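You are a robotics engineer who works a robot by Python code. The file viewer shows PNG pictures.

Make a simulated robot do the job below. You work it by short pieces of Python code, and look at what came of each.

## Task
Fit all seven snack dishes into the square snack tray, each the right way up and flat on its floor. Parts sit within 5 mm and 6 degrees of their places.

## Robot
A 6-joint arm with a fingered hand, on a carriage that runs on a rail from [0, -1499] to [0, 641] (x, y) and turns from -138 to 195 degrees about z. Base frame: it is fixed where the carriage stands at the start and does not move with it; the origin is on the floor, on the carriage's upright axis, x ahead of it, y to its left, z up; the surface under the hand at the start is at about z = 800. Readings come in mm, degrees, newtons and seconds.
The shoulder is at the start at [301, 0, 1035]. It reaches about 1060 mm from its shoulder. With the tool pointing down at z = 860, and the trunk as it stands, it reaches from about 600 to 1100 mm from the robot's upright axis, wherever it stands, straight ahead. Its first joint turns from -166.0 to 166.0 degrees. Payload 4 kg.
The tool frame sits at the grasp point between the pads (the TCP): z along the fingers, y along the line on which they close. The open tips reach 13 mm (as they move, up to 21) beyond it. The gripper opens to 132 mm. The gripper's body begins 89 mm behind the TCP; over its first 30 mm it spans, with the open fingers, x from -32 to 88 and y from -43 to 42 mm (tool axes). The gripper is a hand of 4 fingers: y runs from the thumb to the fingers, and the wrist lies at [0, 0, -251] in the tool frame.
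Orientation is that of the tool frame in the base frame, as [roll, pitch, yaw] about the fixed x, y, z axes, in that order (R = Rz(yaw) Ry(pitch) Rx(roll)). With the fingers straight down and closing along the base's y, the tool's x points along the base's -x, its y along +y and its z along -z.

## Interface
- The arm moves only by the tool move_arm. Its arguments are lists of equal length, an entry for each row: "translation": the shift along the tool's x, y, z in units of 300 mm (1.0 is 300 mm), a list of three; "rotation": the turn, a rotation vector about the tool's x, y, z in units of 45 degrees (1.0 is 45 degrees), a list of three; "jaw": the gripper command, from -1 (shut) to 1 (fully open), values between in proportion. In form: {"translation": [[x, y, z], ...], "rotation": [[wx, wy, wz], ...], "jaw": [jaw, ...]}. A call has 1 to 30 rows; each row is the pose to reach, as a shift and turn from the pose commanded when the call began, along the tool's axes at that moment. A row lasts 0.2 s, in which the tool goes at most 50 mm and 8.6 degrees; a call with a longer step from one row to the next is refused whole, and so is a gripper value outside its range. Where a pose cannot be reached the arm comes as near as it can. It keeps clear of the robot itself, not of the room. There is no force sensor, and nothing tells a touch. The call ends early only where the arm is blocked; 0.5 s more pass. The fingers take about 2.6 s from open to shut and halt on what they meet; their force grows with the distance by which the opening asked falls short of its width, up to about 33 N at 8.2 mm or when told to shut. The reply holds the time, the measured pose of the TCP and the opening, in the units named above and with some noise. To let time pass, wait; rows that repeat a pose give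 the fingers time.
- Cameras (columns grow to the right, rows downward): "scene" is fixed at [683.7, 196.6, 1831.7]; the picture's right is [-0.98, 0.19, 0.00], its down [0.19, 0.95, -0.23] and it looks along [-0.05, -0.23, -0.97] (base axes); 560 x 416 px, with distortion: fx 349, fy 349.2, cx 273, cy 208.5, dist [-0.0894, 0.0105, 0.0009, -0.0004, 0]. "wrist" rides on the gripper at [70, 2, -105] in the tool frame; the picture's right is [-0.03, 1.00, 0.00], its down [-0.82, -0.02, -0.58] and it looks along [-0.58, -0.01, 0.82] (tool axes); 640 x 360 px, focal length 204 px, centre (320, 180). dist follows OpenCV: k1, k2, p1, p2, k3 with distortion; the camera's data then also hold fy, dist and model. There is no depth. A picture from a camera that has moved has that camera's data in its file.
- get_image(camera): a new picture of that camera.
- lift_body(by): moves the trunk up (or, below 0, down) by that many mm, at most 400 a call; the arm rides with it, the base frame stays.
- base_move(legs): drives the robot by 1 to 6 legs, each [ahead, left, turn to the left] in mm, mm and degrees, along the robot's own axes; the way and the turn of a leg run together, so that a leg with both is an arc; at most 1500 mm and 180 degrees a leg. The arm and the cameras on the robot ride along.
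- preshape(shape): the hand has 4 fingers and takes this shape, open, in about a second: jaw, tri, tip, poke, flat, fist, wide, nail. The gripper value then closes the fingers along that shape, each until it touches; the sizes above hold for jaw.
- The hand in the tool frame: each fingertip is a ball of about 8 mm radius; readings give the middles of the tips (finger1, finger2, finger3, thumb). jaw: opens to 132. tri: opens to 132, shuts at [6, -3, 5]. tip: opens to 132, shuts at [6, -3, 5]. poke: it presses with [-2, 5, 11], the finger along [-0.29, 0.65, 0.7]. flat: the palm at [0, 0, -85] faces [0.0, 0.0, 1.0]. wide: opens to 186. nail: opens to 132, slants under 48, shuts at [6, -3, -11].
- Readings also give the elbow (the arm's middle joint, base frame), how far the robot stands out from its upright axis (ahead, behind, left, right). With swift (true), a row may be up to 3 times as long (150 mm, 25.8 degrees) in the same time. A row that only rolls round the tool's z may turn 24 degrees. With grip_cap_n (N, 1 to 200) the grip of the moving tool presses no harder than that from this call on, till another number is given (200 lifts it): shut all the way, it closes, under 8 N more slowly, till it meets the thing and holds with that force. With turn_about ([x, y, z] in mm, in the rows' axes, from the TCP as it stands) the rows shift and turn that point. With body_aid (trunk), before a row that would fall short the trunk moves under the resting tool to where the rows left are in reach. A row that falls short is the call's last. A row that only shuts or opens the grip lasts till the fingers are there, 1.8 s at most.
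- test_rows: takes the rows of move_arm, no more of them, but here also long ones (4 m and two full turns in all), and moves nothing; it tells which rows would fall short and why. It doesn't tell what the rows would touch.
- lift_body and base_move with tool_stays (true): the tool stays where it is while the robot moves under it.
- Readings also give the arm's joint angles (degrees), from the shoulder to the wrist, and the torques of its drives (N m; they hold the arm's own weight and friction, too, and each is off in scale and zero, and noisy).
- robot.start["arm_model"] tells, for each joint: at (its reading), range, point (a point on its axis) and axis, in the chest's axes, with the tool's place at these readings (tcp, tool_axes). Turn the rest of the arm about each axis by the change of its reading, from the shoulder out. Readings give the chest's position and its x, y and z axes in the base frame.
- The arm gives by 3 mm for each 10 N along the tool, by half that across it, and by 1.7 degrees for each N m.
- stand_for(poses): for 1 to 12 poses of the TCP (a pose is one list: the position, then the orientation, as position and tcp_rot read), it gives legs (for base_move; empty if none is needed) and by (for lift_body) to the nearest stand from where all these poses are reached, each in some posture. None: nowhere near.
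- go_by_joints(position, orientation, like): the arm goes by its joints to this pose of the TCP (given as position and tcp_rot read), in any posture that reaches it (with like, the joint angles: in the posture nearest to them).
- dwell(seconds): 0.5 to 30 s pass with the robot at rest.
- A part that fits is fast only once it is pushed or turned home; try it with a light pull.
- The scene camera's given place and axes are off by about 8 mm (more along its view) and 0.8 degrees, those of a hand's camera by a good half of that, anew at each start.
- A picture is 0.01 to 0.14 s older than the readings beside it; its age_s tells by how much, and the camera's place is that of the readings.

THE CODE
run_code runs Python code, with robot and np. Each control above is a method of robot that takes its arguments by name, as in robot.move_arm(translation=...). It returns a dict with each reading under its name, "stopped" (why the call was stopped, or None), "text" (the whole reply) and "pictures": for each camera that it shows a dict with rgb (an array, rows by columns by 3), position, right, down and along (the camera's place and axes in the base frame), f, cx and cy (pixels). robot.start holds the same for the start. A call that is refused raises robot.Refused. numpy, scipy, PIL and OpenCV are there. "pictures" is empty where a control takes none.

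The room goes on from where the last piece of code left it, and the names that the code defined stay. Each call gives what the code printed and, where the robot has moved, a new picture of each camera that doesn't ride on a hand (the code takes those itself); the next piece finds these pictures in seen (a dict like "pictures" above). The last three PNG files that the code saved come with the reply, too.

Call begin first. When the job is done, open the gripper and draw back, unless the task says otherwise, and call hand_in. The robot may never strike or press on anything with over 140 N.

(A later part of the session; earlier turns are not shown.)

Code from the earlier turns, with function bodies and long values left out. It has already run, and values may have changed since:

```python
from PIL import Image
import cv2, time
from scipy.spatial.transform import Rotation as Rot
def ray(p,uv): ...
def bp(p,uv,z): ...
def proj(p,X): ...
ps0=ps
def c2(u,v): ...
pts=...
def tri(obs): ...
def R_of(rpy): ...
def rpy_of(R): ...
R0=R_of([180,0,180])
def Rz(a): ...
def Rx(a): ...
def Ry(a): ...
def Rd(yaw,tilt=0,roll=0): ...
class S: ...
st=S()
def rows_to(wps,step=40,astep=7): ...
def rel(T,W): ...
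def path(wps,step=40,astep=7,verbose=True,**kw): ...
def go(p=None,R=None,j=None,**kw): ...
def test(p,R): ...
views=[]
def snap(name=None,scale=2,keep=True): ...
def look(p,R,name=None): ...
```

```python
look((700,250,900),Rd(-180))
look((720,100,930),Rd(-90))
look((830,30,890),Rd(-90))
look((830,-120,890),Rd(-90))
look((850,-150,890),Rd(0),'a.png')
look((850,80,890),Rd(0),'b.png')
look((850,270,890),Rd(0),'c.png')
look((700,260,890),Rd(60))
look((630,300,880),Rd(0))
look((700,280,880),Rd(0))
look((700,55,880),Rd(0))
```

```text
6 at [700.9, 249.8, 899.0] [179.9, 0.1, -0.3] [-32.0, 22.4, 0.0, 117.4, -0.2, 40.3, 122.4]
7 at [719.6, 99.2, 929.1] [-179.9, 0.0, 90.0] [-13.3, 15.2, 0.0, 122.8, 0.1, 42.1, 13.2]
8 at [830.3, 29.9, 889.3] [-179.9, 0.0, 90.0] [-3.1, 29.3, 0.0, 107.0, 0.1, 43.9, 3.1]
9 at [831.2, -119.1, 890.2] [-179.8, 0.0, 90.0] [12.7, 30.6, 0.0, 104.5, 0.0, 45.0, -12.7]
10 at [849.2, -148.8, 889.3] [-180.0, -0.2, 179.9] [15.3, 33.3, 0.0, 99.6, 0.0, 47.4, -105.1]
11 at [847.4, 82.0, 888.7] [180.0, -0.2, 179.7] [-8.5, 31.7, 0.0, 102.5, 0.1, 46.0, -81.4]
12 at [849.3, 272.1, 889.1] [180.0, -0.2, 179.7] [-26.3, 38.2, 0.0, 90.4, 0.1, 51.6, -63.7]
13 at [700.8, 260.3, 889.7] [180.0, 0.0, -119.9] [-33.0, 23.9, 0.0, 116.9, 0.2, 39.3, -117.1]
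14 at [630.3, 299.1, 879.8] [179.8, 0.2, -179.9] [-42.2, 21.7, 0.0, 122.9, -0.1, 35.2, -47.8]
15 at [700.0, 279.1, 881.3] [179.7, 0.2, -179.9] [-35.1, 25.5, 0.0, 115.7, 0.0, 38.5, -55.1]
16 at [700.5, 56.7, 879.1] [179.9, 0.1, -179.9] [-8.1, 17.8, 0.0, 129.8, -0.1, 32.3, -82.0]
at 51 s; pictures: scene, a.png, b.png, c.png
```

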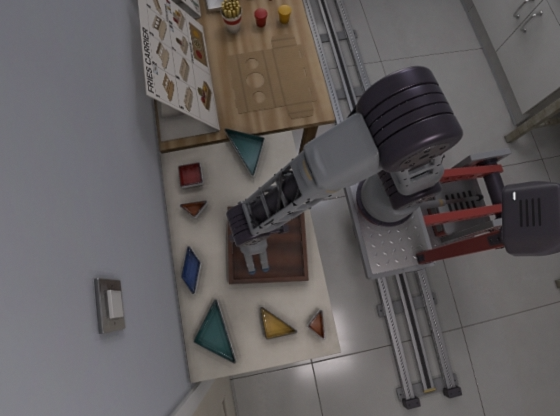

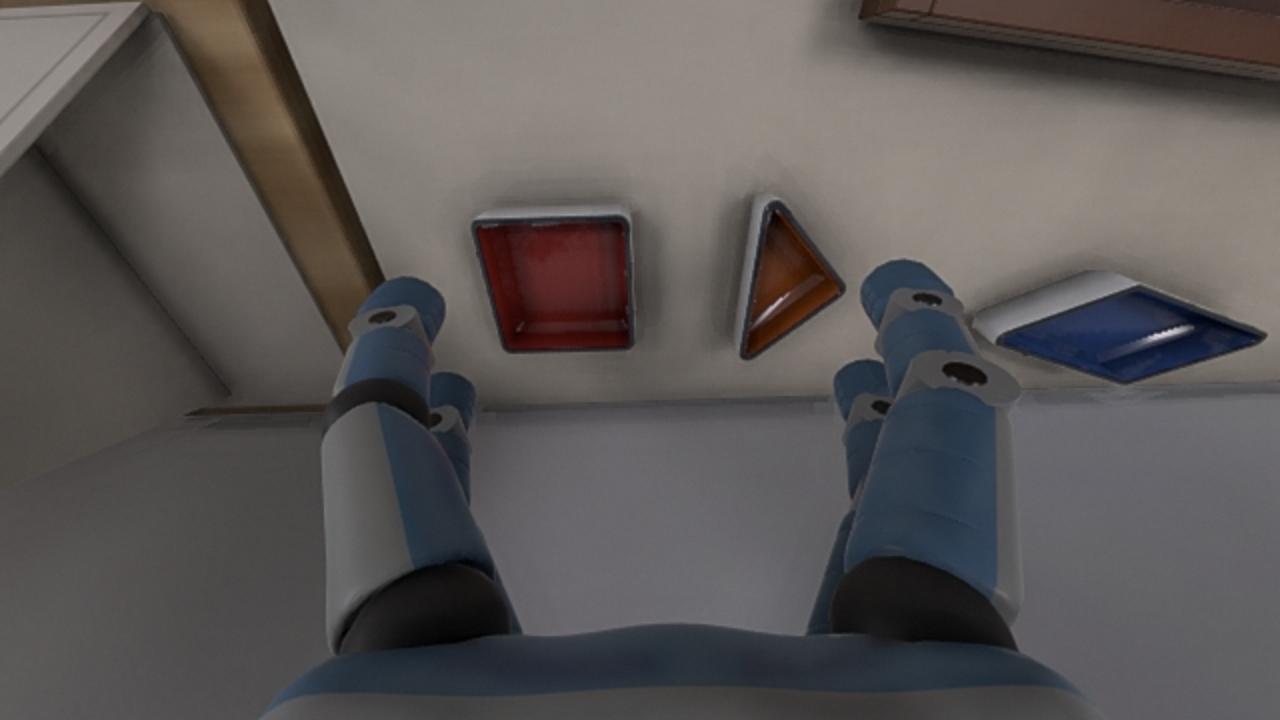

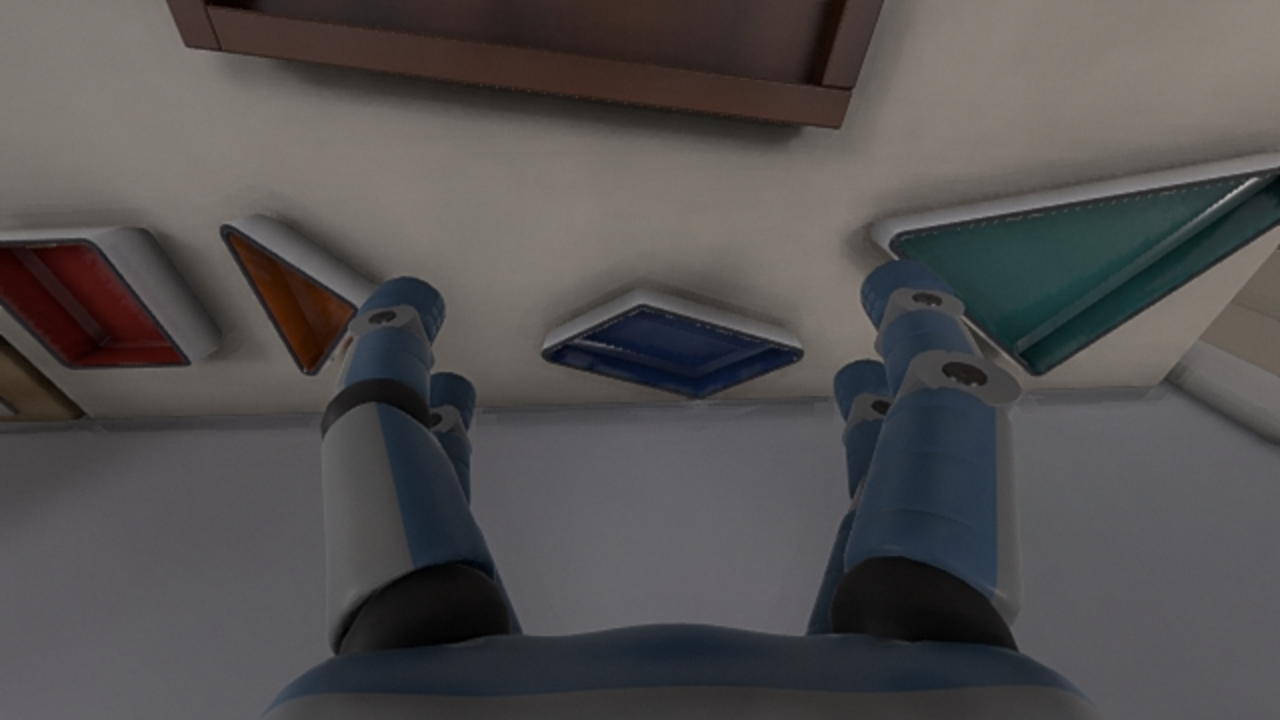

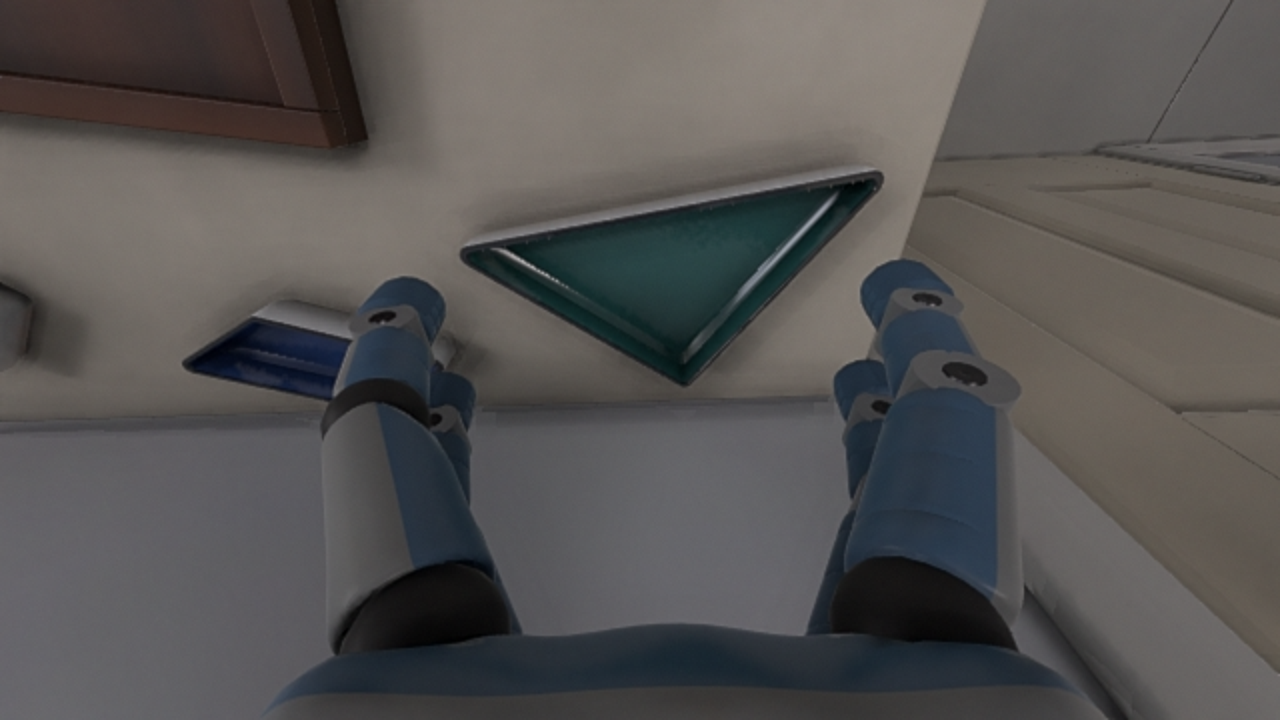

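```python
from scipy.optimize import least_squares
from scipy.ndimage import map_coordinates, gaussian_filter
mask_open=np.zeros((360,640),np.uint8)
for poly in ([(345,300),(385,268),(430,270),(452,305),(442,362),(480,375),(480,500),(535,630),(320,665),(315,415)],
             [(855,285),(880,252),(925,255),(970,305),(975,345),(1028,380),(1028,640),(800,640),(840,500),(826,375),(865,345)],
             [(250,720),(320,645),(700,615),(1030,640),(1115,720)]):
    cv2.fillPoly(mask_open,[np.int32(np.array(poly)/2)],1)
for v in views: v['mask']=mask_open
# unit shapes (tangram square side 4), CCW, centred at centroid
def cen(P): P=np.array(P,float); return P-P.mean(0)
q2=np.sqrt(2)
SH={'L':cen([(-2,0),(2,0),(0,2)]),'M':cen([(-q2,0),(q2,0),(0,q2)]),'s':cen([(-1,0),(1,0),(0,1)]),
    'Q':cen([(0,0),(q2,0),(q2,q2),(0,q2)]),'Pa':cen([(0,0),(2,0),(3,1),(1,1)]),'Pb':cen([(0,0),(2,0),(1,1),(-1,1)])}
def inset(P,d):
    n=len(P);E=np.roll(P,-1,0)-P;E/=np.linalg.norm(E,axis=1)[:,None];N=np.c_[-E[:,1],E[:,0]]
    return np.array([np.linalg.solve([N[i-1],N[i]],[N[i-1]@P[i]+d,N[i]@P[i]+d]) for i in range(n)])
def R2(a): a=np.radians(a); return np.array([[np.cos(a),-np.sin(a)],[np.sin(a),np.cos(a)]])
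def poly(kind,pose,U,d): return inset(SH[kind]*U,d)@R2(pose[2]).T+np.array(pose[:2])
def init_pose(X,kinds):
    X=np.array(X)[:,:2]
    if np.cross(X[1]-X[0],X[2]-X[1])<0: X=X[::-1]
    best=None
    for k in kinds:
        for s in range(len(X)):
            Y=np.roll(X,s,0);P=inset(SH[k]*50,3.5);Pc=P-P.mean(0);Yc=Y-Y.mean(0)
            a=np.degrees(np.arctan2(np.sum(np.cross(Pc,Yc)),np.sum(Pc*Yc)))
            t=Y.mean(0)-R2(a)@P.mean(0);e=np.abs(P@R2(a).T+t-Y).max()
            if best is None or e<best[0]: best=(e,k,[t[0],t[1],a])
    return best
import warnings; warnings.filterwarnings('ignore')
def h(v,uv,z=826): return bp(views[v],np.array(uv)/2-.25,z)
ini={'L1':(bp(ps0,[c2(*q) for q in pts['L1']],826)+[-3,3,0],['L']),'Q':(h(10,[(472,218),(632,217),(636,350),(503,352)]),['Q']),
's1':(h(10,[(768,198),(846,287),(742,360)]),['s']),'P':(h(11,[(540,352),(640,304),(805,352),(698,398)]),['Pa','Pb']),
'L2':(h(12,[(458,252),(885,170),(686,388)]),['L']),'M':(h(15,[(756,80),(740,315),(546,320)]),['M']),'s2':(h(14,[(566,92),(798,112),(670,232)])+[0,0,0],['s'])}
D={}
for k,(X,kinds) in ini.items():
    b=init_pose(X,kinds); print(k,b); D[k]={'kind':b[1],'pose':np.array(b[2])}
print(h(1,[(429,35),(931,102),(781,443),(485,420)],822)); print(h(5,[(425,46),(919,114),(776,446),(480,425)],822))
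```

```text
L1 (np.float64(2.451415524580625), 'L', [np.float64(675.5709239608659), np.float64(-245.14374100977852), np.float64(109.09893151893921)])
Q (np.float64(1.3770053712878507), 'Q', [np.float64(858.5464414974388), np.float64(-186.4430033398199), np.float64(178.94043698782482)])
s1 (np.float64(2.493987841779017), 's', [np.float64(860.1023094449938), np.float64(-86.72422286842001), np.float64(-0.7903527907015266)])
P (np.float64(4.274475089319296), 'Pa', [np.float64(892.5881654199272), np.float64(95.5846164387974), np.float64(70.30831772884234)])
L2 (np.float64(5.03150925209431), 'L', [np.float64(855.1099861500696), np.float64(284.3063029846517), np.float64(-81.2089192342736)])
M (np.float64(2.206951024535215), 'M', [np.float64(688.6573602513523), np.float64(292.0111583970328), np.float64(-43.23223194241616)])
s2 (np.float64(3.236101923658623), 's', [np.float64(582.9482287530311), np.float64(313.5596737577402), np.float64(-95.3729527759237)])
[[542.8 -34.4 822. ]
 [572.4 189.6 822. ]
 [797.1 159.8 822. ]
 [767.2 -65.4 822. ]]
[[782.2 150.6 822. ]
 [751.9 -73.3 822. ]
 [527.9 -44.1 822. ]
 [556.5 183.1 822. ]]
at 51 s; pictures: none, as the robot has not moved
```

```python
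Rc0=np.array([[-0.025,1.0,0],[ -0.816,-0.02,-0.577],[-0.577,-0.0145,0.8166]]).T
u_,_,vt_=np.linalg.svd(Rc0);Rc0=u_@vt_; tc0=np.array([70,1.6,-104.7])
def cam(v,c,dv=None,src='cam'):
    if src=='cam':
        Rw=np.c_[v['right'],v['down'],v['along']];u,_,vt=np.linalg.svd(Rw);Rw=u@vt;pw=v['position']
    elif src=='meas':
        Rw=v['mR']@Rc0;pw=v['mp']+v['mR']@tc0
    else:
        Rw=v['tR']@Rc0;pw=v['tp']+v['tR']@tc0
    pw=pw+Rw@c[:3];Rw=Rw@Rot.from_rotvec(np.radians(c[3:6])).as_matrix()
    if dv is not None: pw=pw+dv[:3];Rw=Rot.from_rotvec(np.radians(dv[3:])).as_matrix()@Rw
    return {'position':pw,'right':Rw[:,0],'down':Rw[:,1],'along':Rw[:,2],'f':204.*(1+(c[6] if len(c)>6 else 0)/100),'cx':319.5+(c[7] if len(c)>7 else 0),'cy':179.5+(c[8] if len(c)>8 else 0)}
SQ=np.array([(-1,-1),(1,-1),(1,1),(-1,1)])*.5
def tray_poly(t,side): return SQ*side@R2(t[2]).T+t[:2]
obs=[(1,[(429,35),(485,420),(781,443),(931,102)],[0,1,2,3]),(5,[(776,446),(919,114),(425,46),(480,425)],[0,1,2,3]),(3,[(772,342)],[1]),(11,[(187,46),(841,129)],[1,2])]
def res(x):
    c=np.r_[x[:6]];P=np.c_[tray_poly(x[6:9],x[9]),np.full(4,x[10])]
    return np.r_[np.concatenate([(proj(cam(views[v],c),P[i])-(np.array(uv)/2-.25)).ravel() for v,uv,i in obs]),c[:3]/5,c[3:]/.6]
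o=least_squares(res,[0,0,0,0,0,0,662,58,-7.5,226,822]);print(o.x,np.round(o.fun,1))
C=np.r_[o.x[:6],0,0,0];TR=o.x[6:9].copy();SO=o.x[9];ZR=o.x[10]
def h(v,uv,z=826): return bp(cam(views[v],C),np.array(uv)/2-.25,z)
ini.update({'Q':(h(10,[(472,218),(632,217),(636,350),(503,352)]),['Q']),
's1':(h(10,[(768,198),(846,287),(742,360)]),['s']),'P':(h(11,[(540,352),(640,304),(805,352),(698,398)]),['Pa','Pb']),
'L2':(h(12,[(458,252),(885,170),(686,388)]),['L']),'M':(h(15,[(756,80),(740,315),(546,320)]),['M']),'s2':(h(14,[(566,92),(798,112),(670,232)])+[0,0,0],['s']),'L1':(h(1,[(60,228),(122,394),(320,315)]),['L'])})
for k,(X,kinds) in ini.items():
    b=init_pose(X,kinds); print(k,round(b[0],1),b[1],np.array(b[2])); D[k]={'kind':b[1],'pose':np.array(b[2])}
```

```text
[ -4.1  -5.2  -3.6   0.3  -0.3   0.7 662.5  58.1  -8.5 225.4 823.4] [-0.2 -0.3 -0.1  0.3 -0.2  0.3  0.   0.6 -0.5  0.4  0.4 -0.2 -0.3 -0.2  0.7 -0.3 -1.  -0.   0.3  0.1  0.2 -0.6 -0.8 -1.  -0.7  0.4 -0.5  1.2]
L1 3.3 L [ 664.4 -239.1  108.5]
Q 1.2 Q [ 851.1 -190.5   88.2]
s1 2.5 s [854.1 -90.9  -1.6]
P 4.4 Pa [ 885.8   91.  -110.5]
L2 5.1 L [848.4 280.3 -82. ]
M 2.3 M [681.9 288.1 -44. ]
s2 3.2 s [576.3 310.1 -96.1]
at 51 s; pictures: none, as the robot has not moved
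```

```python
np.set_printoptions(precision=2,suppress=True,linewidth=170)
def gray(v):
    if 'g' not in v: v['g']=gaussian_filter(v['rgb'].astype(float).min(2),0.5)
    return v['g']
def find_edges(v,cm,A,B,out,rng=4,margin=8,step=4,thr=8,sign=1):
    # A,B 3D ends; out: outward 3D dir. returns uv of the strongest dark->bright step going outward
    L=np.linalg.norm(B-A); ts=np.arange(margin,L-margin+1e-6,step)/L
    if len(ts)==0: return np.zeros((0,2))
    X=A+(B-A)*ts[:,None]
    ok=((X-cm['position'])@cm['along'])>30
    X=X[ok]
    if len(X)==0: return np.zeros((0,2))
    uv=proj(cm,X);t=proj(cm,X+(B-A)/L)-uv;t/=np.linalg.norm(t,axis=1)[:,None];n=np.c_[-t[:,1],t[:,0]]
    n*=np.sign(np.sum(n*(proj(cm,X+out)-uv),1))[:,None]
    g=gray(v);s=np.arange(-rng-1,rng+1.01,.25);O=[]
    for u,nn,tt in zip(uv,n,t):
        if not(6<u[0]<633 and 6<u[1]<353): continue
        Q=u+s[:,None]*nn
        if v['mask'][np.clip(Q[:,1].round().astype(int),0,359),np.clip(Q[:,0].round().astype(int),0,639)].any(): continue
        pr=np.mean([map_coordinates(g,[(Q+k*tt)[:,1],(Q+k*tt)[:,0]],order=1,mode='nearest') for k in(-1,0,1)],0)
        d=sign*(pr[4:]-pr[:-4]);i=np.argmax(d)
        if d[i]<thr or i<2 or i>len(d)-3: continue
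        lo=i
        while lo>0 and d[lo-1]>.5*d[i]: lo-=1
        hi=i
        while hi<len(d)-1 and d[hi+1]>.5*d[i]: hi+=1
        w=d[lo:hi+1]-.5*d[i];O.append(u+nn*np.sum(s[2:-2][lo:hi+1]*w)/w.sum())
    return np.array(O).reshape(-1,2)
def line_res(cm,A,B,uv):
    n=np.cross(A-cm['position'],B-cm['position']);l=np.array([n@cm['right'],n@cm['down'],n@cm['along']])
    return (((uv[:,0]-cm['cx'])*l[0]+(uv[:,1]-cm['cy'])*l[1])+cm['f']*l[2])/np.hypot(l[0],l[1])
names=list(D);G=dict(U=50.,d=2.,zt=827.,ZT=800.)
def geom(x):
    c=x[:9];tr=x[9:12];so,zr,ztab,U,d,zt=x[12:18]
    g={k:np.c_[poly(D[k]['kind'],x[18+3*i:21+3*i],U,d),np.full(len(SH[D[k]['kind']]),zt)] for i,k in enumerate(names)}
    g['T']=np.c_[tray_poly(tr,so),np.full(4,zr)];g['Tb']=np.c_[tray_poly(tr,so),np.full(4,ztab)]
    return c,g
NV=len(views)
x=np.r_[C,TR,SO,ZR,800,50,2,827,np.concatenate([D[k]['pose'] for k in names]),np.zeros(6*NV)];n0=18+21
def collect(x,rng,src):
    c,g=geom(x);E=[]
    for vi in range(NV):
        v=views[vi];cm=cam(v,c,x[n0+6*vi:n0+6*vi+6],src)
        for k,P in g.items():
            for i in range(len(P)):
                A,B=P[i],P[(i+1)%len(P)];e=(B-A)/np.linalg.norm(B-A);out=np.array([e[1],-e[0],0])
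                side=(cm['position']-A)@out
                if k=='T' and side>-5: continue
                if k=='Tb' and side<25: continue
                if np.linalg.norm((A+B)/2-cm['position'])>330: continue
                uv=find_edges(v,cm,A,B,out,rng,margin=12,step=5 if k[0]!='T' else 10)
                if len(uv)>=3: E.append((vi,k,i,uv))
    return E
def fit(x,E,src,sp=.6,sa=.12):
    def res(x):
        c,g=geom(x);cms=[cam(views[vi],c,x[n0+6*vi:n0+6*vi+6],src) for vi in range(NV)]
        r=[line_res(cms[vi],g[k][i],g[k][(i+1)%len(g[k])],uv)/.5 for vi,k,i,uv in E]
        dv=x[n0:].reshape(-1,6)
        return np.concatenate(r+[c[:3]/5,c[3:6]/.6,c[6:]/[.3,.5,.5],(dv[:,:3]/sp).ravel(),(dv[:,3:]/sa).ravel()])
    o=least_squares(res,x,loss='soft_l1',max_nfev=15,x_scale='jac');return o
t0=time.time()
for rng in (5,3,2):
    E=collect(x,rng,'cam');o=fit(x,E,'cam');x=o.x;print(rng,len(o.fun),np.median(np.abs(o.fun))*.5,o.cost,x[:18],time.time()-t0)
print(x[18:n0].reshape(-1,3));print(x[n0:].reshape(-1,6))
```

```text
5 1748 0.1425165393764375 485.89009511238845 [ -4.02  -4.73  -4.86   0.29  -0.38   0.68  -0.34  -0.24   0.04 661.86  58.14  -8.5  224.53 827.14 802.27  49.91   1.73 823.63] 28.019481420516968
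3 1960 0.10728687462456049 347.1324679817859 [ -3.64  -4.56  -3.02   0.19  -0.34   0.51  -0.    -0.51   1.71 662.43  57.9   -8.34 226.41 821.98 797.37  49.74   1.21 817.3 ] 49.02713704109192
2 1972 0.100941535415445 223.15716564592185 [ -3.42  -4.48  -2.97   0.26  -0.35   0.52  -0.11  -0.27   1.39 662.33  57.9   -8.37 225.87 822.77 797.12  49.74   1.21 817.69] 57.020373582839966
[[ 668.62 -247.85  109.15]
 [ 855.37 -192.64   89.47]
 [ 858.5   -88.29   -2.09]
 [ 891.68   92.26 -109.53]
 [ 850.82  280.43  -81.96]
 [ 684.59  288.57  -44.86]
 [ 566.44  311.51  -96.53]]
[[-1.69 -0.22 -0.93 -0.01 -0.    0.03]
 [ 0.05 -0.47  0.39 -0.   -0.11 -0.12]
 [-0.64  0.21  1.14 -0.08  0.04 -0.14]
 [-1.38  0.38  1.2  -0.04 -0.01  0.09]
 [ 0.52 -0.42  1.62 -0.    0.02  0.09]
 [-0.06  0.07 -0.62 -0.03  0.16 -0.05]
 [ 0.02 -0.18  0.74  0.01 -0.29 -0.01]
 [ 0.02 -0.18  0.11 -0.06 -0.07 -0.  ]
 [ 0.41  0.05  1.36 -0.04 -0.02  0.02]
 [-0.08  0.25 -0.33  0.21 -0.6   0.09]
 [ 0.13  1.27 -1.92 -0.47 -0.43 -0.08]
 [ 1.38 -0.17 -0.9   0.04  0.09  0.21]
 [-0.21 -0.6  -0.62 -0.16  0.01  0.05]
 [ 0.22  0.23  0.21 -0.09  0.24 -0.02]
 [-0.36  0.27 -0.27  0.03 -0.01 -0.04]
 [ 0.91  0.05  0.25  0.05  0.05 -0.04]
 [-0.03 -0.07 -1.26 -0.12 -0.05 -0.05]]
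at 51 s; pictures: none, as the robot has not moved
```

```python
def overlay(v,cm,polys,name,sc=3,crop=None,ptsl=()):
    im=cv2.resize(v['rgb'],None,fx=sc,fy=sc,interpolation=cv2.INTER_CUBIC)
    im=np.clip((im/255.)**.7*255*1.1,0,255).astype(np.uint8)
    for P in polys:
        if ((P-cm['position'])@cm['along']).min()<20: continue
        uv=(proj(cm,P)+.5)*sc-.5
        cv2.polylines(im,[np.int32(uv*16)],True,(0,255,0),1,cv2.LINE_AA,4)
    for uv in ptsl:
        for q in uv: cv2.circle(im,tuple(np.int32(((q+.5)*sc-.5)*16)),24,(255,0,0),-1,cv2.LINE_AA,4)
    if crop: im=im[crop[1]*sc:crop[3]*sc,crop[0]*sc:crop[2]*sc]
    Image.fromarray(im).save(name)
c,g=geom(x)
for vi,nm in ((10,'a.png'),(14,'b.png'),(12,'c.png')):
    overlay(views[vi],cam(views[vi],c,x[n0+6*vi:n0+6*vi+6]),g.values(),nm,crop=(0,0,520,280),ptsl=[e[3] for e in E if e[0]==vi])
```

```text
at 51 s; pictures: a.png, b.png, c.png
```

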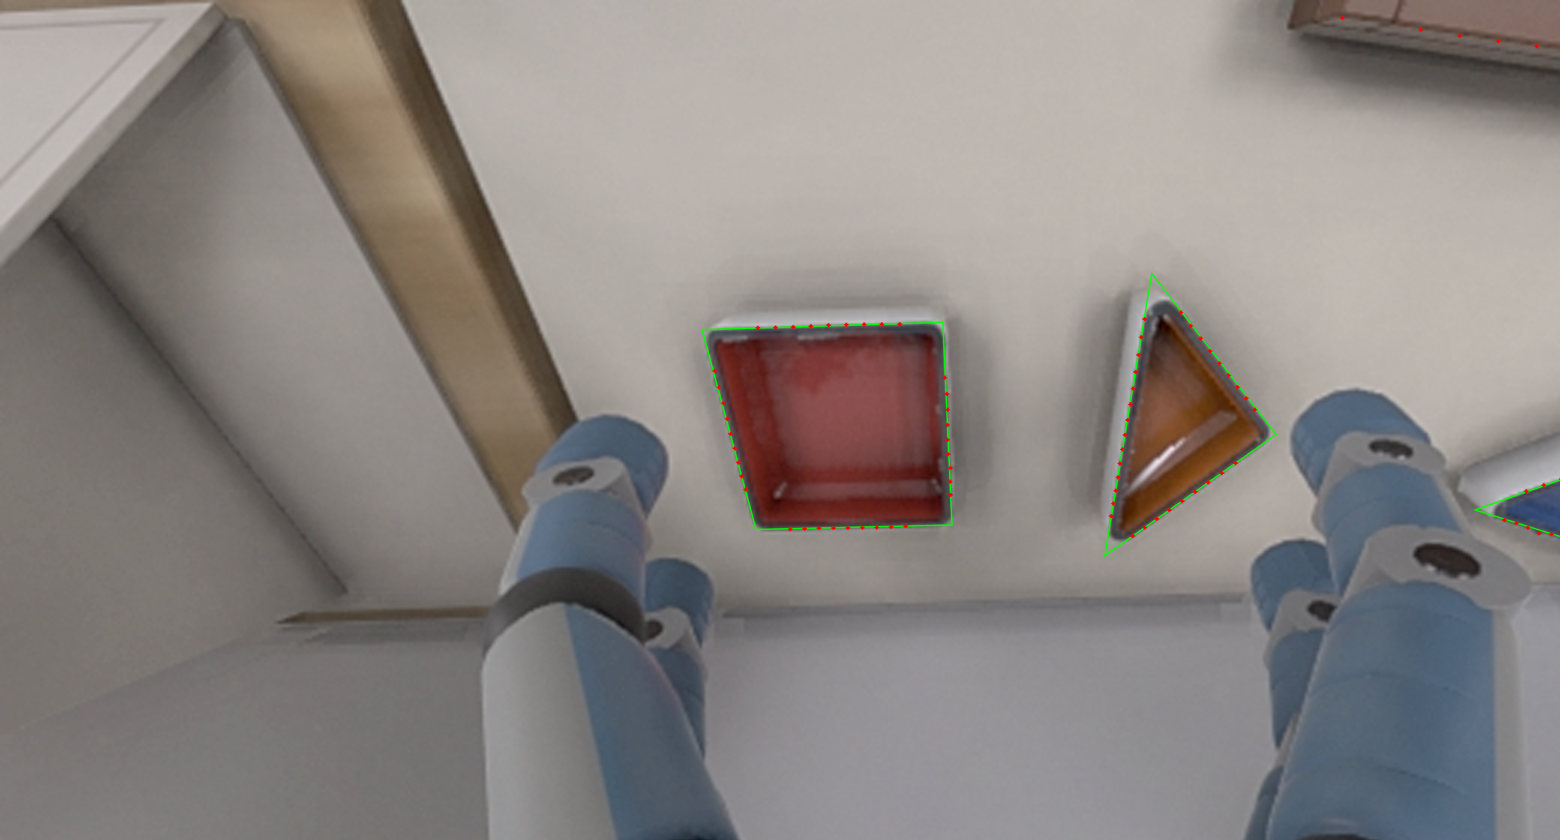

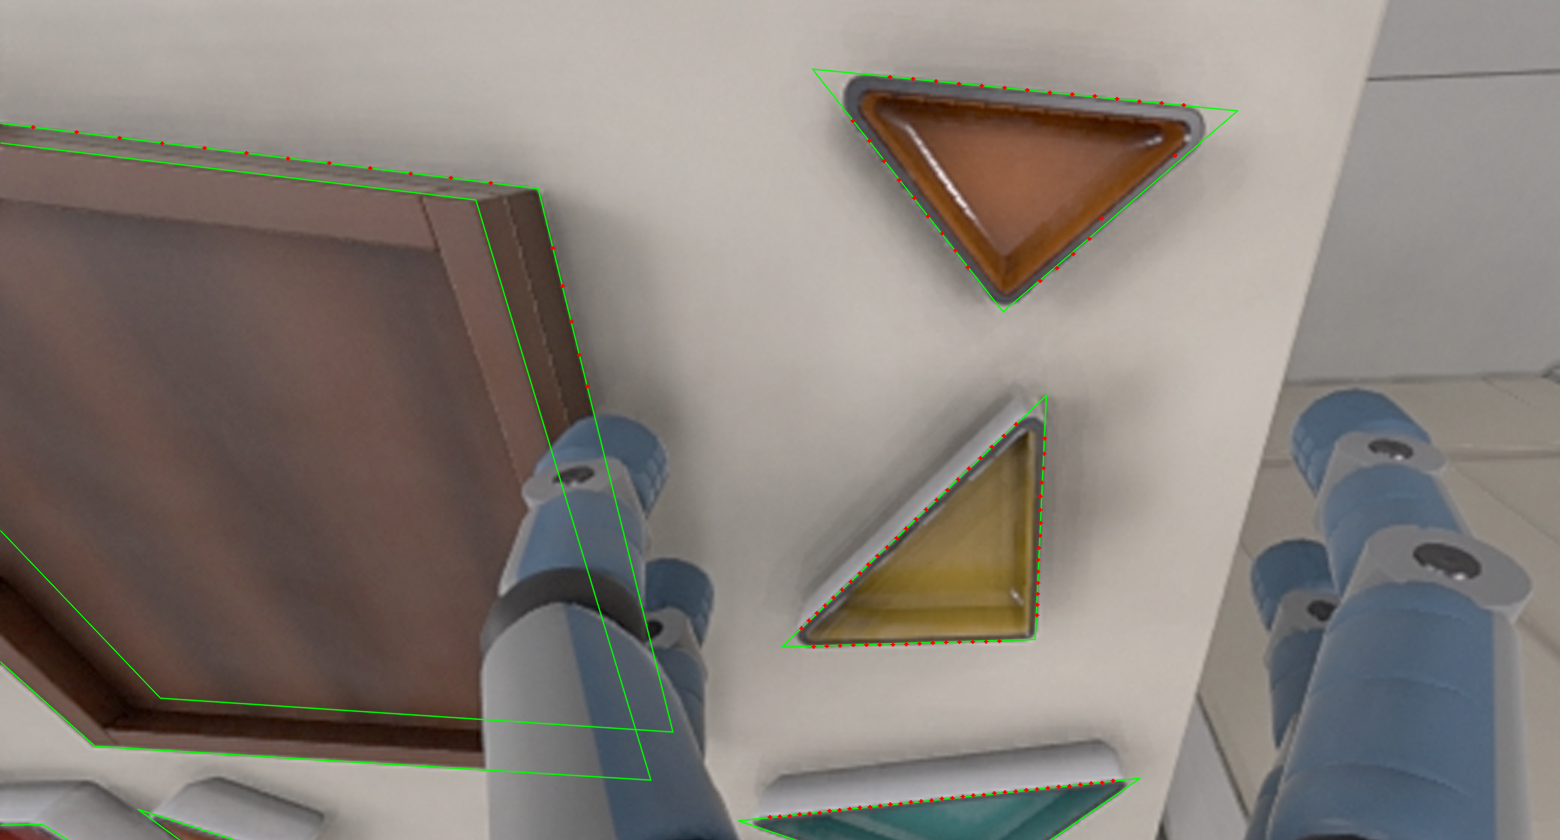

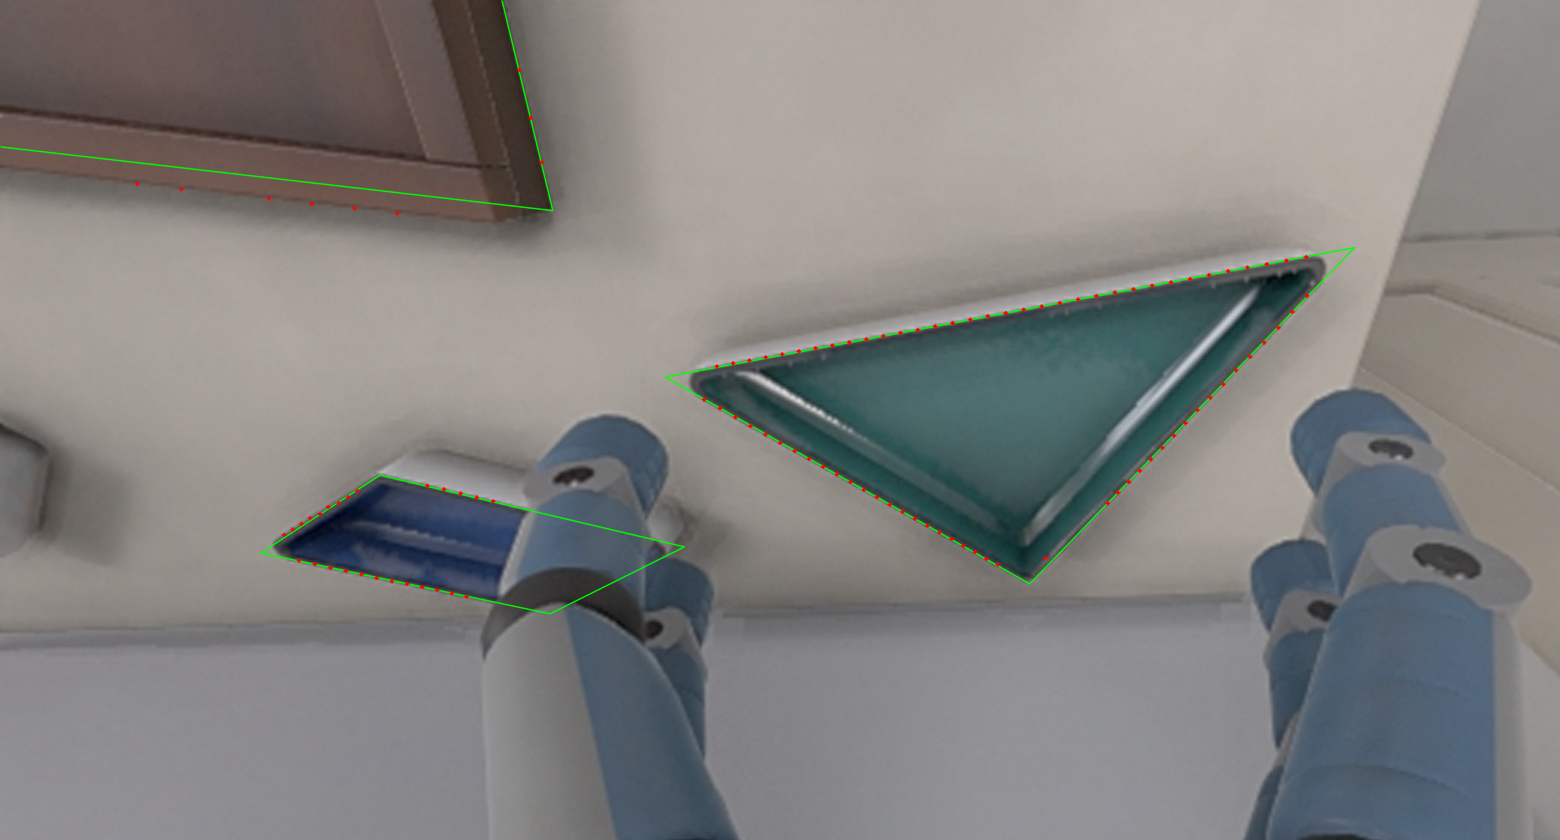

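```python
def zoom(v,box,name,sc=6,gam=.6):
    im=cv2.resize(v['rgb'][box[1]:box[3],box[0]:box[2]],None,fx=sc,fy=sc,interpolation=cv2.INTER_CUBIC)
    Image.fromarray(np.clip((im/255.)**gam*255*1.15,0,255).astype(np.uint8)).save(name)
look((700,55,900),Rd(0,0,25))
look((700,55,900),Rd(0,0,-25))
look((640,130,900),Rd(0,-25,0))
look((740,200,900),Rd(-90,25,0))
look((740,200,900),Rd(-90,-25,0))
for v in views: v['mask']=mask_open
zoom(views[14],(0,40,220,270),'a.png',5)
zoom(views[16],(100,120,500,260),'b.png',4)
zoom(views[20],(0,0,640,360),'c.png',2)
```

```text
17 at [699.6, 55.2, 900.7] [-155.1, 0.0, -180.0] [-22.0, 20.6, 0.0, 125.5, -31.6, 48.2, -43.7]
18 at [700.4, 54.2, 901.4] [154.9, 0.2, 179.9] [7.4, 17.9, 0.0, 130.1, 38.9, 42.1, -128.9]
!! clock: 56.2
position: [659.0, 107.7, 900.2]
tcp_rot: [172.7, 17.5, 178.9]
width: 131.8
shape: jaw
fingertips: [[18.1, 74.7, 4.8], [-18.1, 74.1, 4.8], [-18.2, -73.9, 5.5], [17.9, -73.7, 5.3]]
joint angles: [-15.4, 5.9, 0.0, 146.6, 14.6, 8.8, -88.7]
joint torques: [0.73, -11.16, -1.08, -5.24, 0.31, -0.1, 0.04]
elbow: [379.9, 21.4, 1452.8]
out of reach, approached as far as the arm can: row 5 (row 5: joint 3 at its end (1 is at the shoulder); short by 12.0 mm and 4.0 degrees)
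joints allow a turn about the tool's z of: [260.0, -80.0]
trunk travel left (down, up): [-350.0, 278.0]
robot x, y, heading: [-1.3, -1.0, -0.1]
stands out: [690.0, 300.0, 871.0, 1729.0]
chest position: [300.8, -0.0, 1034.9]
chest axes: [[1.0, 0.0, 0.0], [0.0, 1.0, 0.0], [0.0, 0.0, 1.0]]
19 at [659.0, 107.8, 900.2] [172.6, 17.5, 178.8] [-15.3, 5.9, 0.0, 146.6, 14.9, 8.9, -89.0]
!! clock: 60.1
position: [756.5, 180.7, 896.2]
tcp_rot: [-171.6, -32.1, 87.7]
width: 131.8
shape: jaw
fingertips: [[18.1, 74.7, 4.8], [-18.1, 74.1, 4.8], [-18.2, -73.9, 5.5], [17.9, -73.7, 5.3]]
joint angles: [-5.6, 28.3, 0.0, 115.9, 44.6, 50.4, -28.1]
joint torques: [1.1, -21.51, -0.79, -5.5, 0.48, 0.69, 0.06]
elbow: [537.0, 21.5, 1386.4]
joints allow a turn about the tool's z of: [200.0, -140.0]
trunk travel left (down, up): [-350.0, 278.0]
robot x, y, heading: [-1.3, -1.0, -0.1]
stands out: [850.0, 300.0, 871.0, 1729.0]
chest position: [300.8, -0.0, 1034.9]
chest axes: [[1.0, 0.0, 0.0], [0.0, 1.0, 0.0], [0.0, 0.0, 1.0]]
20 at [756.5, 180.5, 895.8] [-171.6, -32.1, 87.6] [-5.6, 28.3, 0.0, 115.9, 44.5, 50.3, -28.0]
!! clock: 62.6
position: [755.3, 181.1, 896.4]
tcp_rot: [-172.4, 17.8, 94.2]
width: 131.8
shape: jaw
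fingertips: [[18.1, 74.7, 4.8], [-18.1, 74.1, 4.8], [-18.2, -73.9, 5.5], [17.9, -73.7, 5.3]]
joint angles: [-28.2, 31.6, 0.0, 104.0, -14.9, 59.9, 34.5]
joint torques: [0.85, -24.13, -0.97, -6.44, -0.02, 0.66, 0.02]
elbow: [524.1, 121.3, 1376.1]
joints allow a turn about the tool's z of: [130.0, -200.0]
trunk travel left (down, up): [-350.0, 278.0]
robot x, y, heading: [-1.3, -1.0, -0.1]
stands out: [846.0, 300.0, 871.0, 1729.0]
chest position: [300.7, -0.1, 1034.9]
chest axes: [[1.0, -0.0001, 0.0001], [0.0001, 1.0, 0.0], [-0.0001, 0.0, 1.0]]
21 at [755.4, 181.4, 896.3] [-172.5, 17.7, 94.2] [-28.2, 31.6, 0.0, 104.0, -14.9, 59.8, 34.4]
at 63 s; pictures: scene, a.png, b.png, c.png
```

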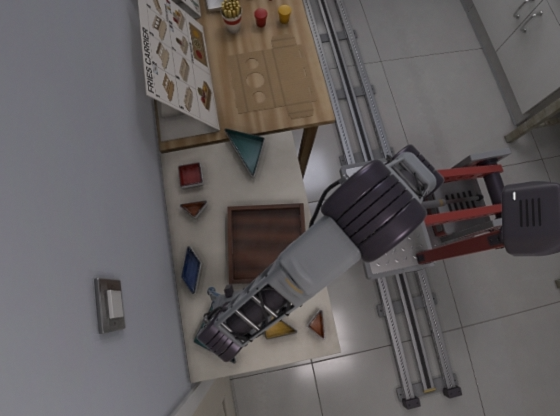

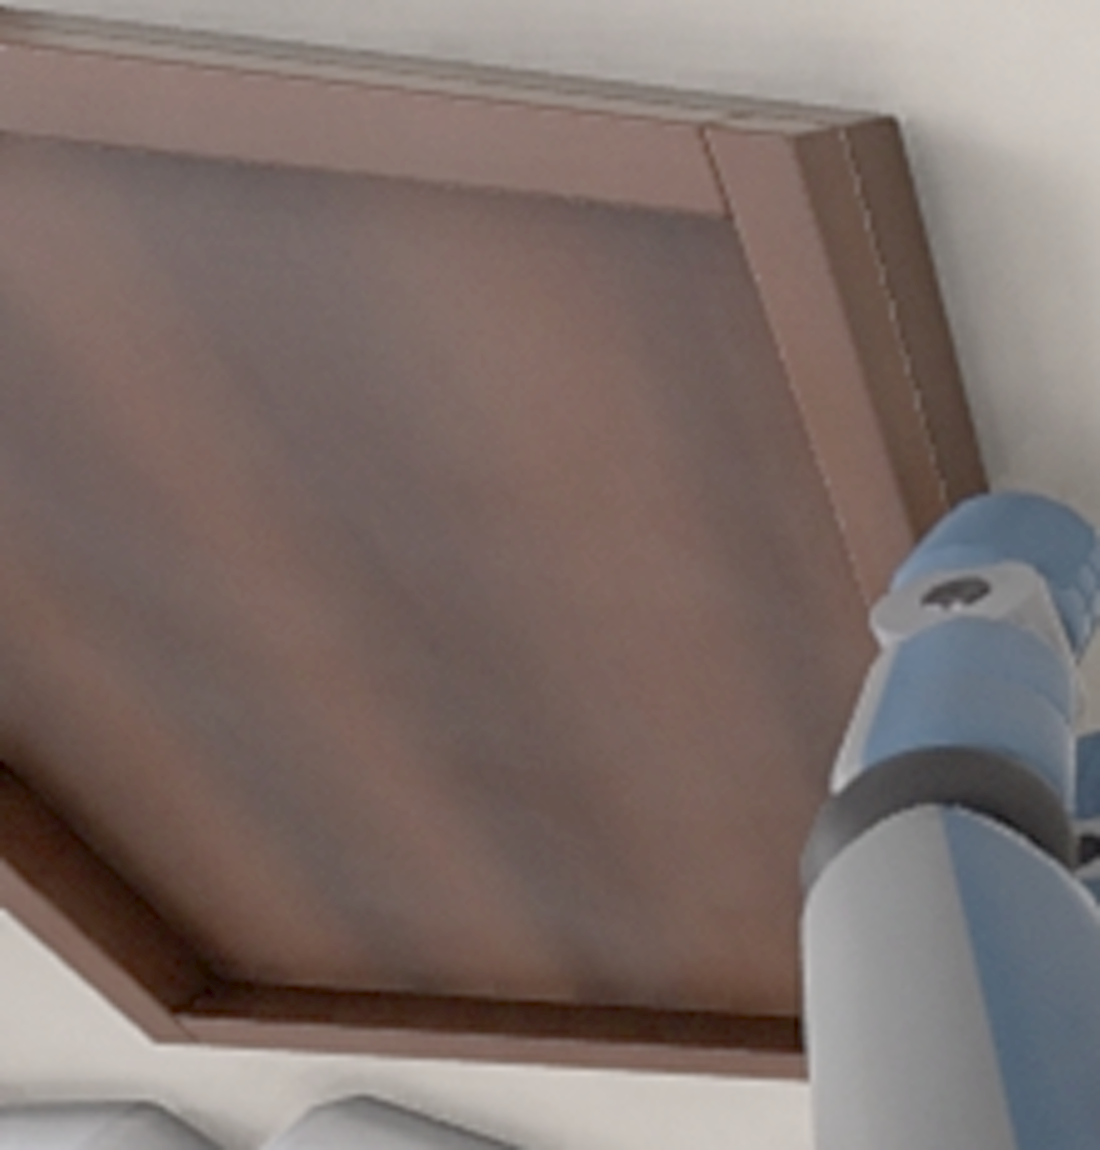

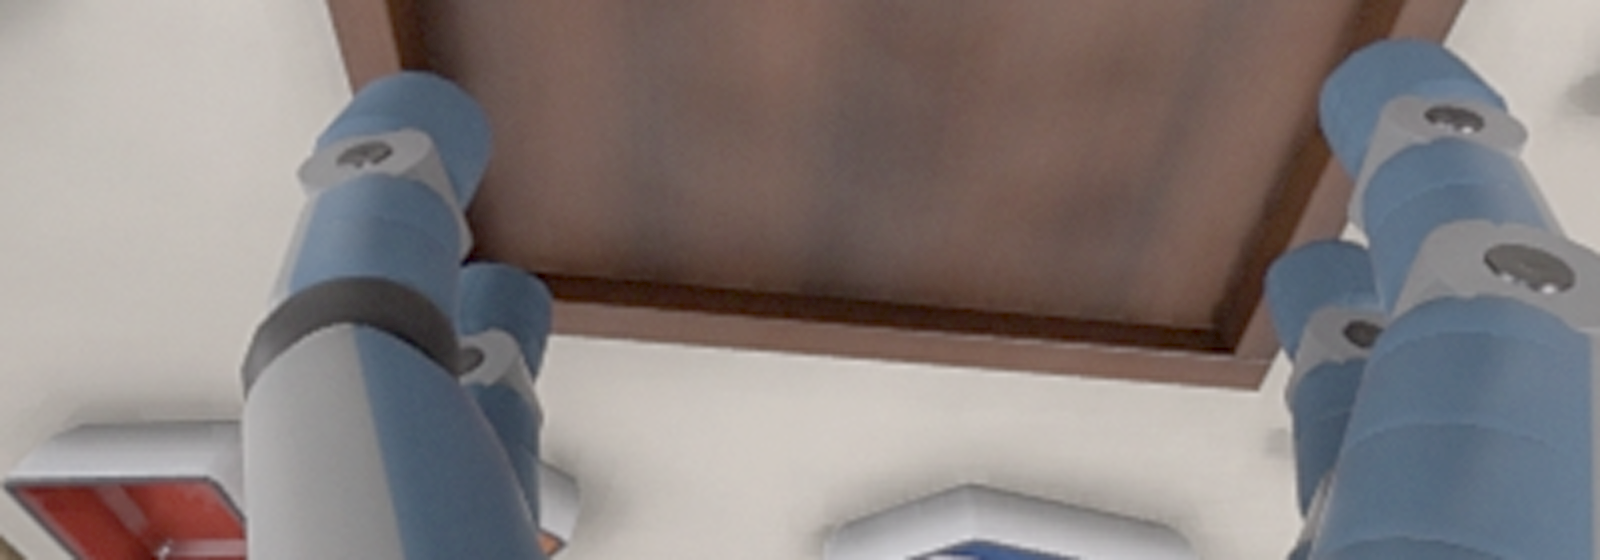

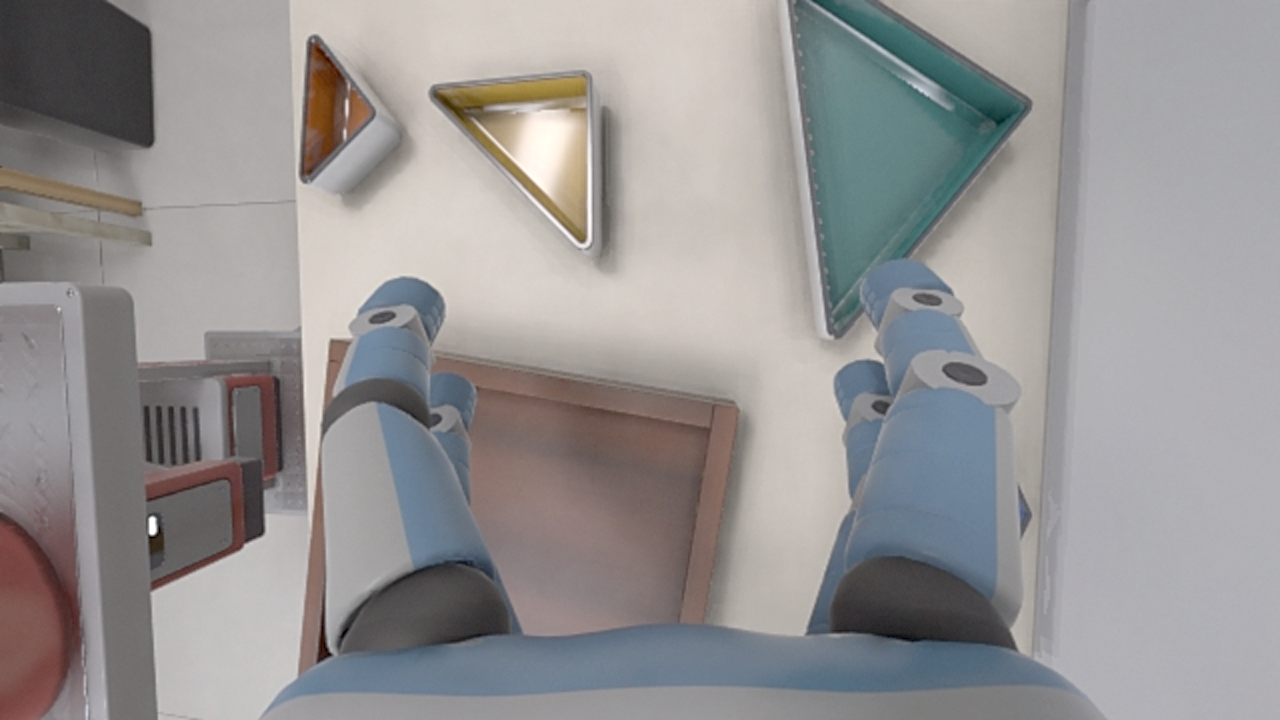

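```python
def resync():
    r=robot.dwell(seconds=0.5); st.last=r; st.p=np.array(r['position']); st.R=R_of(r['tcp_rot'])
errs=[]
def path(wps,step=40,astep=7,verbose=True,**kw):
    T,W,J=rows_to(wps,step,astep)
    for i in range(0,len(T),20):
        t,w=rel(T[i:i+20],W[i:i+20])
        r=robot.move_arm(translation=t,rotation=w,jaw=[float(x) for x in J[i:i+20]],**kw)
        st.p=T[i:i+20][-1];st.R=W[i:i+20][-1];st.jaw=J[i:i+20][-1];st.last=r
        e=np.array(r['position'])-st.p; ea=np.degrees(Rot.from_matrix(R_of(r['tcp_rot'])@st.R.T).as_rotvec())
        if r['stopped'] or 'out of reach' in r['text'] or np.linalg.norm(e)>10:
            print('!!',r['text']); resync(); raise RuntimeError('stopped')
    errs.append(np.r_[e,ea])
    if verbose: print('at',np.array(r['position']),'err',e,ea,'w',r['width'],'q',r['joint angles'],'t',r['clock'])
    return r
resync()
go((720,150,930),Rd(-90)); go((700,100,930),Rd(-45))
NV=len(views); x=np.r_[x,np.zeros(n0+6*NV-len(x))]
def collect(x,rng,src):
    c,g=geom(x);E=[]
    for vi in range(NV):
        v=views[vi];cm=cam(v,c,x[n0+6*vi:n0+6*vi+6],src)
        for k,P in g.items():
            for i in range(len(P)):
                A,B=P[i],P[(i+1)%len(P)];e=(B-A)/np.linalg.norm(B-A);out=np.array([e[1],-e[0],0])
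                side=(cm['position']-A)@out
                if k=='T' and side>-5: continue
                if k=='Tb' and side<45: continue
                if k[0]!='T' and -5<side<45: continue
                if np.linalg.norm((A+B)/2-cm['position'])>330: continue
                uv=find_edges(v,cm,A,B,out,rng,margin=12,step=5 if k[0]!='T' else 10)
                if len(uv)>=3: E.append((vi,k,i,uv))
    return E
from scipy.sparse import lil_matrix
def fit(x,E,src,sp=.6,sa=.12):
    def res(x):
        c,g=geom(x);cms=[cam(views[vi],c,x[n0+6*vi:n0+6*vi+6],src) for vi in range(NV)]
        r=[line_res(cms[vi],g[k][i],g[k][(i+1)%len(g[k])],uv)/.5 for vi,k,i,uv in E]
        dv=x[n0:].reshape(-1,6)
        return np.concatenate(r+[c[:3]/5,c[3:6]/.6,c[6:]/[.1,.3,.3],(dv[:,:3]/sp).ravel(),(dv[:,3:]/sa).ravel()])
    vid=np.concatenate([np.full(len(e[3]),e[0]) for e in E]+[np.full(9,-1),np.repeat(np.arange(NV),3),np.repeat(np.arange(NV),3)])
    for it in range(5):
        r=res(x);J=np.zeros((len(r),len(x)))
        for j in range(n0):
            y=x.copy();y[j]+=1e-4;J[:,j]=(res(y)-r)/1e-4
        for j in range(6):
            y=x.copy();y[n0+j::6]+=1e-4;d=(res(y)-r)/1e-4;m=vid>=0;J[np.where(m)[0],n0+6*vid[m]+j]=d[m]
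        w=1/(1+r**2);w[-(9+6*NV):]=1
        x=x-np.linalg.solve(J.T@(J*w[:,None]),J.T@(w*r))
    r=res(x);return x,r,np.sqrt(np.diag(np.linalg.inv(J.T@(J*w[:,None]))))
for rng in (4,3,2):
    E=collect(x,rng,'cam');x,r,sd=fit(x,E,'cam');print(rng,len(r),np.median(np.abs(r))*.5,np.sum(r[-6*NV:]**2),x[:18])
print(sd[:18]);print(x[18:n0].reshape(-1,3));print(x[n0:].reshape(-1,6))
x2,r2,sd=fit(x,E,'meas');print(np.median(np.abs(r2))*.5,np.sum(r2[-6*NV:]**2),x2[:18]);print(x2[18:n0].reshape(-1,3));print(x2[n0:].reshape(-1,6))
```

```text
at [721.4 149.3 930.3] err [ 1.4 -0.7  0.3] [0.1 0.  0.1] w 131.8 q [-19.6, 16.7, 0.0, 120.5, 0.2, 42.8, 19.4] t 64.6
at [701.7  99.8 929.9] err [ 1.7 -0.2 -0.1] [0.14 0.   0.4 ] w 131.8 q [-13.9, 13.2, 0.0, 125.8, 0.2, 41.0, -31.6] t 66.4
4 2267 0.08834923407622203 63.72087928194228 [ -3.63  -1.31  -9.08   0.42  -0.28   0.49   0.03  -0.23   0.02 662.38  57.9   -8.2  226.15 829.67 804.57  49.49   1.08 825.44]
3 2321 0.08882923008587466 69.86015107215808 [ -3.56  -1.1   -9.55   0.4   -0.29   0.5    0.05  -0.22   0.02 662.45  58.    -8.23 225.97 830.22 804.87  49.52   1.09 825.98]
2 2294 0.0862643820610797 71.48051655317462 [ -3.57  -1.12  -9.55   0.4   -0.28   0.5    0.06  -0.21  -0.01 662.47  58.    -8.23 225.99 830.18 804.91  49.54   1.09 825.95]
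[0.24 0.48 0.65 0.06 0.05 0.05 0.09 0.17 0.24 0.21 0.2  0.06 0.33 0.74 0.84 0.17 0.09 0.74]
[[ 668.09 -247.21  109.26]
 [ 853.9  -192.32   89.49]
 [ 857.25  -87.84   -2.14]
 [ 891.     93.24 -109.71]
 [ 850.21  280.41  -81.97]
 [ 684.15  288.39  -44.74]
 [ 566.12  311.11  -96.63]]
[[-1.32 -0.26 -0.85  0.02  0.06  0.05]
 [ 0.22 -0.39  0.16 -0.05 -0.08 -0.03]
 [-0.57  0.16  0.93 -0.02  0.08 -0.08]
 [-0.71  0.39  0.86 -0.03  0.1   0.11]
 [ 0.2  -0.16  1.14 -0.08  0.   -0.  ]
 [-0.38 -0.03 -0.58  0.07  0.07  0.06]
 [-0.39 -0.15  0.12  0.02 -0.13  0.06]
 [ 0.18 -0.07 -0.06 -0.02 -0.02  0.05]
 [-0.04 -0.05  0.77 -0.14 -0.02 -0.07]
 [ 0.22  0.5  -0.08  0.12 -0.16 -0.02]
 [ 0.09 -0.02 -0.09 -0.05  0.02  0.01]
 [ 0.63  0.72 -0.53 -0.05  0.03  0.03]
 [-0.16 -0.7  -0.69 -0.11  0.01  0.06]
 [-0.01  0.18  0.55 -0.06  0.25 -0.07]
 [-0.31 -0.18 -0.33  0.06 -0.05  0.04]
 [ 0.92  0.    0.1   0.06 -0.01 -0.04]
 [ 0.33 -0.29 -1.3  -0.03 -0.03 -0.01]
 [ 0.14 -0.03 -0.42  0.06  0.04  0.01]
 [-0.62 -0.82  0.32 -0.04  0.09 -0.02]
 [ 0.93  0.66 -0.22  0.   -0.08 -0.07]
 [ 0.02  0.11  0.22 -0.09  0.05 -0.14]
 [ 0.61  0.41 -0.04 -0.05  0.07  0.06]]
0.08738032064306955 71.43802035768466 [ -3.24  -2.13  -7.45   0.37  -0.24   0.48   0.03   0.03  -0.02 662.99  58.6   -8.21 225.71 828.23 802.89  49.46   1.08 823.97]
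[[ 668.52 -246.34  109.19]
 [ 854.44 -191.13   89.53]
 [ 857.69  -86.83   -2.1 ]
 [ 891.27   93.92 -109.69]
 [ 850.4   280.91  -81.95]
 [ 684.54  288.78  -44.68]
 [ 566.57  311.41  -96.6 ]]
[[-0.56 -0.11 -1.18  0.03 -0.01 -0.02]
 [-0.15 -0.34  0.29 -0.1  -0.02  0.03]
 [-0.31  0.17  1.15 -0.03 -0.   -0.01]
 [-0.76  0.22 -0.02 -0.04  0.12  0.08]
 [ 0.82  0.43  1.73  0.01 -0.13  0.05]
 [ 0.05  0.03 -0.15  0.08  0.02 -0.06]
 [-0.48 -0.05  0.41  0.02 -0.1   0.11]
 [ 0.17  0.05  0.08  0.03  0.03  0.03]
 [-0.08 -0.3   0.25 -0.07 -0.01 -0.03]
 [-0.01 -0.12 -0.39  0.11 -0.17 -0.01]
 [-0.   -0.52  0.52 -0.02 -0.02 -0.11]
 [ 0.83  0.48  0.25 -0.05 -0.05  0.1 ]
 [-0.31 -0.84 -0.49 -0.09  0.03  0.  ]
 [ 0.15 -0.28 -0.27 -0.02  0.32 -0.2 ]
 [ 0.26 -0.03 -0.17  0.04 -0.03  0.03]
 [-0.15  0.47 -0.5  -0.07  0.09  0.  ]
 [-0.2  -0.42 -0.07 -0.05 -0.01 -0.04]
 [ 0.35  0.15 -1.    0.1  -0.07  0.07]
 [ 0.18  0.38 -0.66 -0.01  0.03  0.02]
 [ 0.13  0.69 -0.57  0.03 -0.03  0.03]
 [-0.35 -0.23  0.31 -0.11  0.12 -0.07]
 [ 0.44  0.19  0.5  -0.08  0.09  0.06]]
at 66 s; pictures: scene
```

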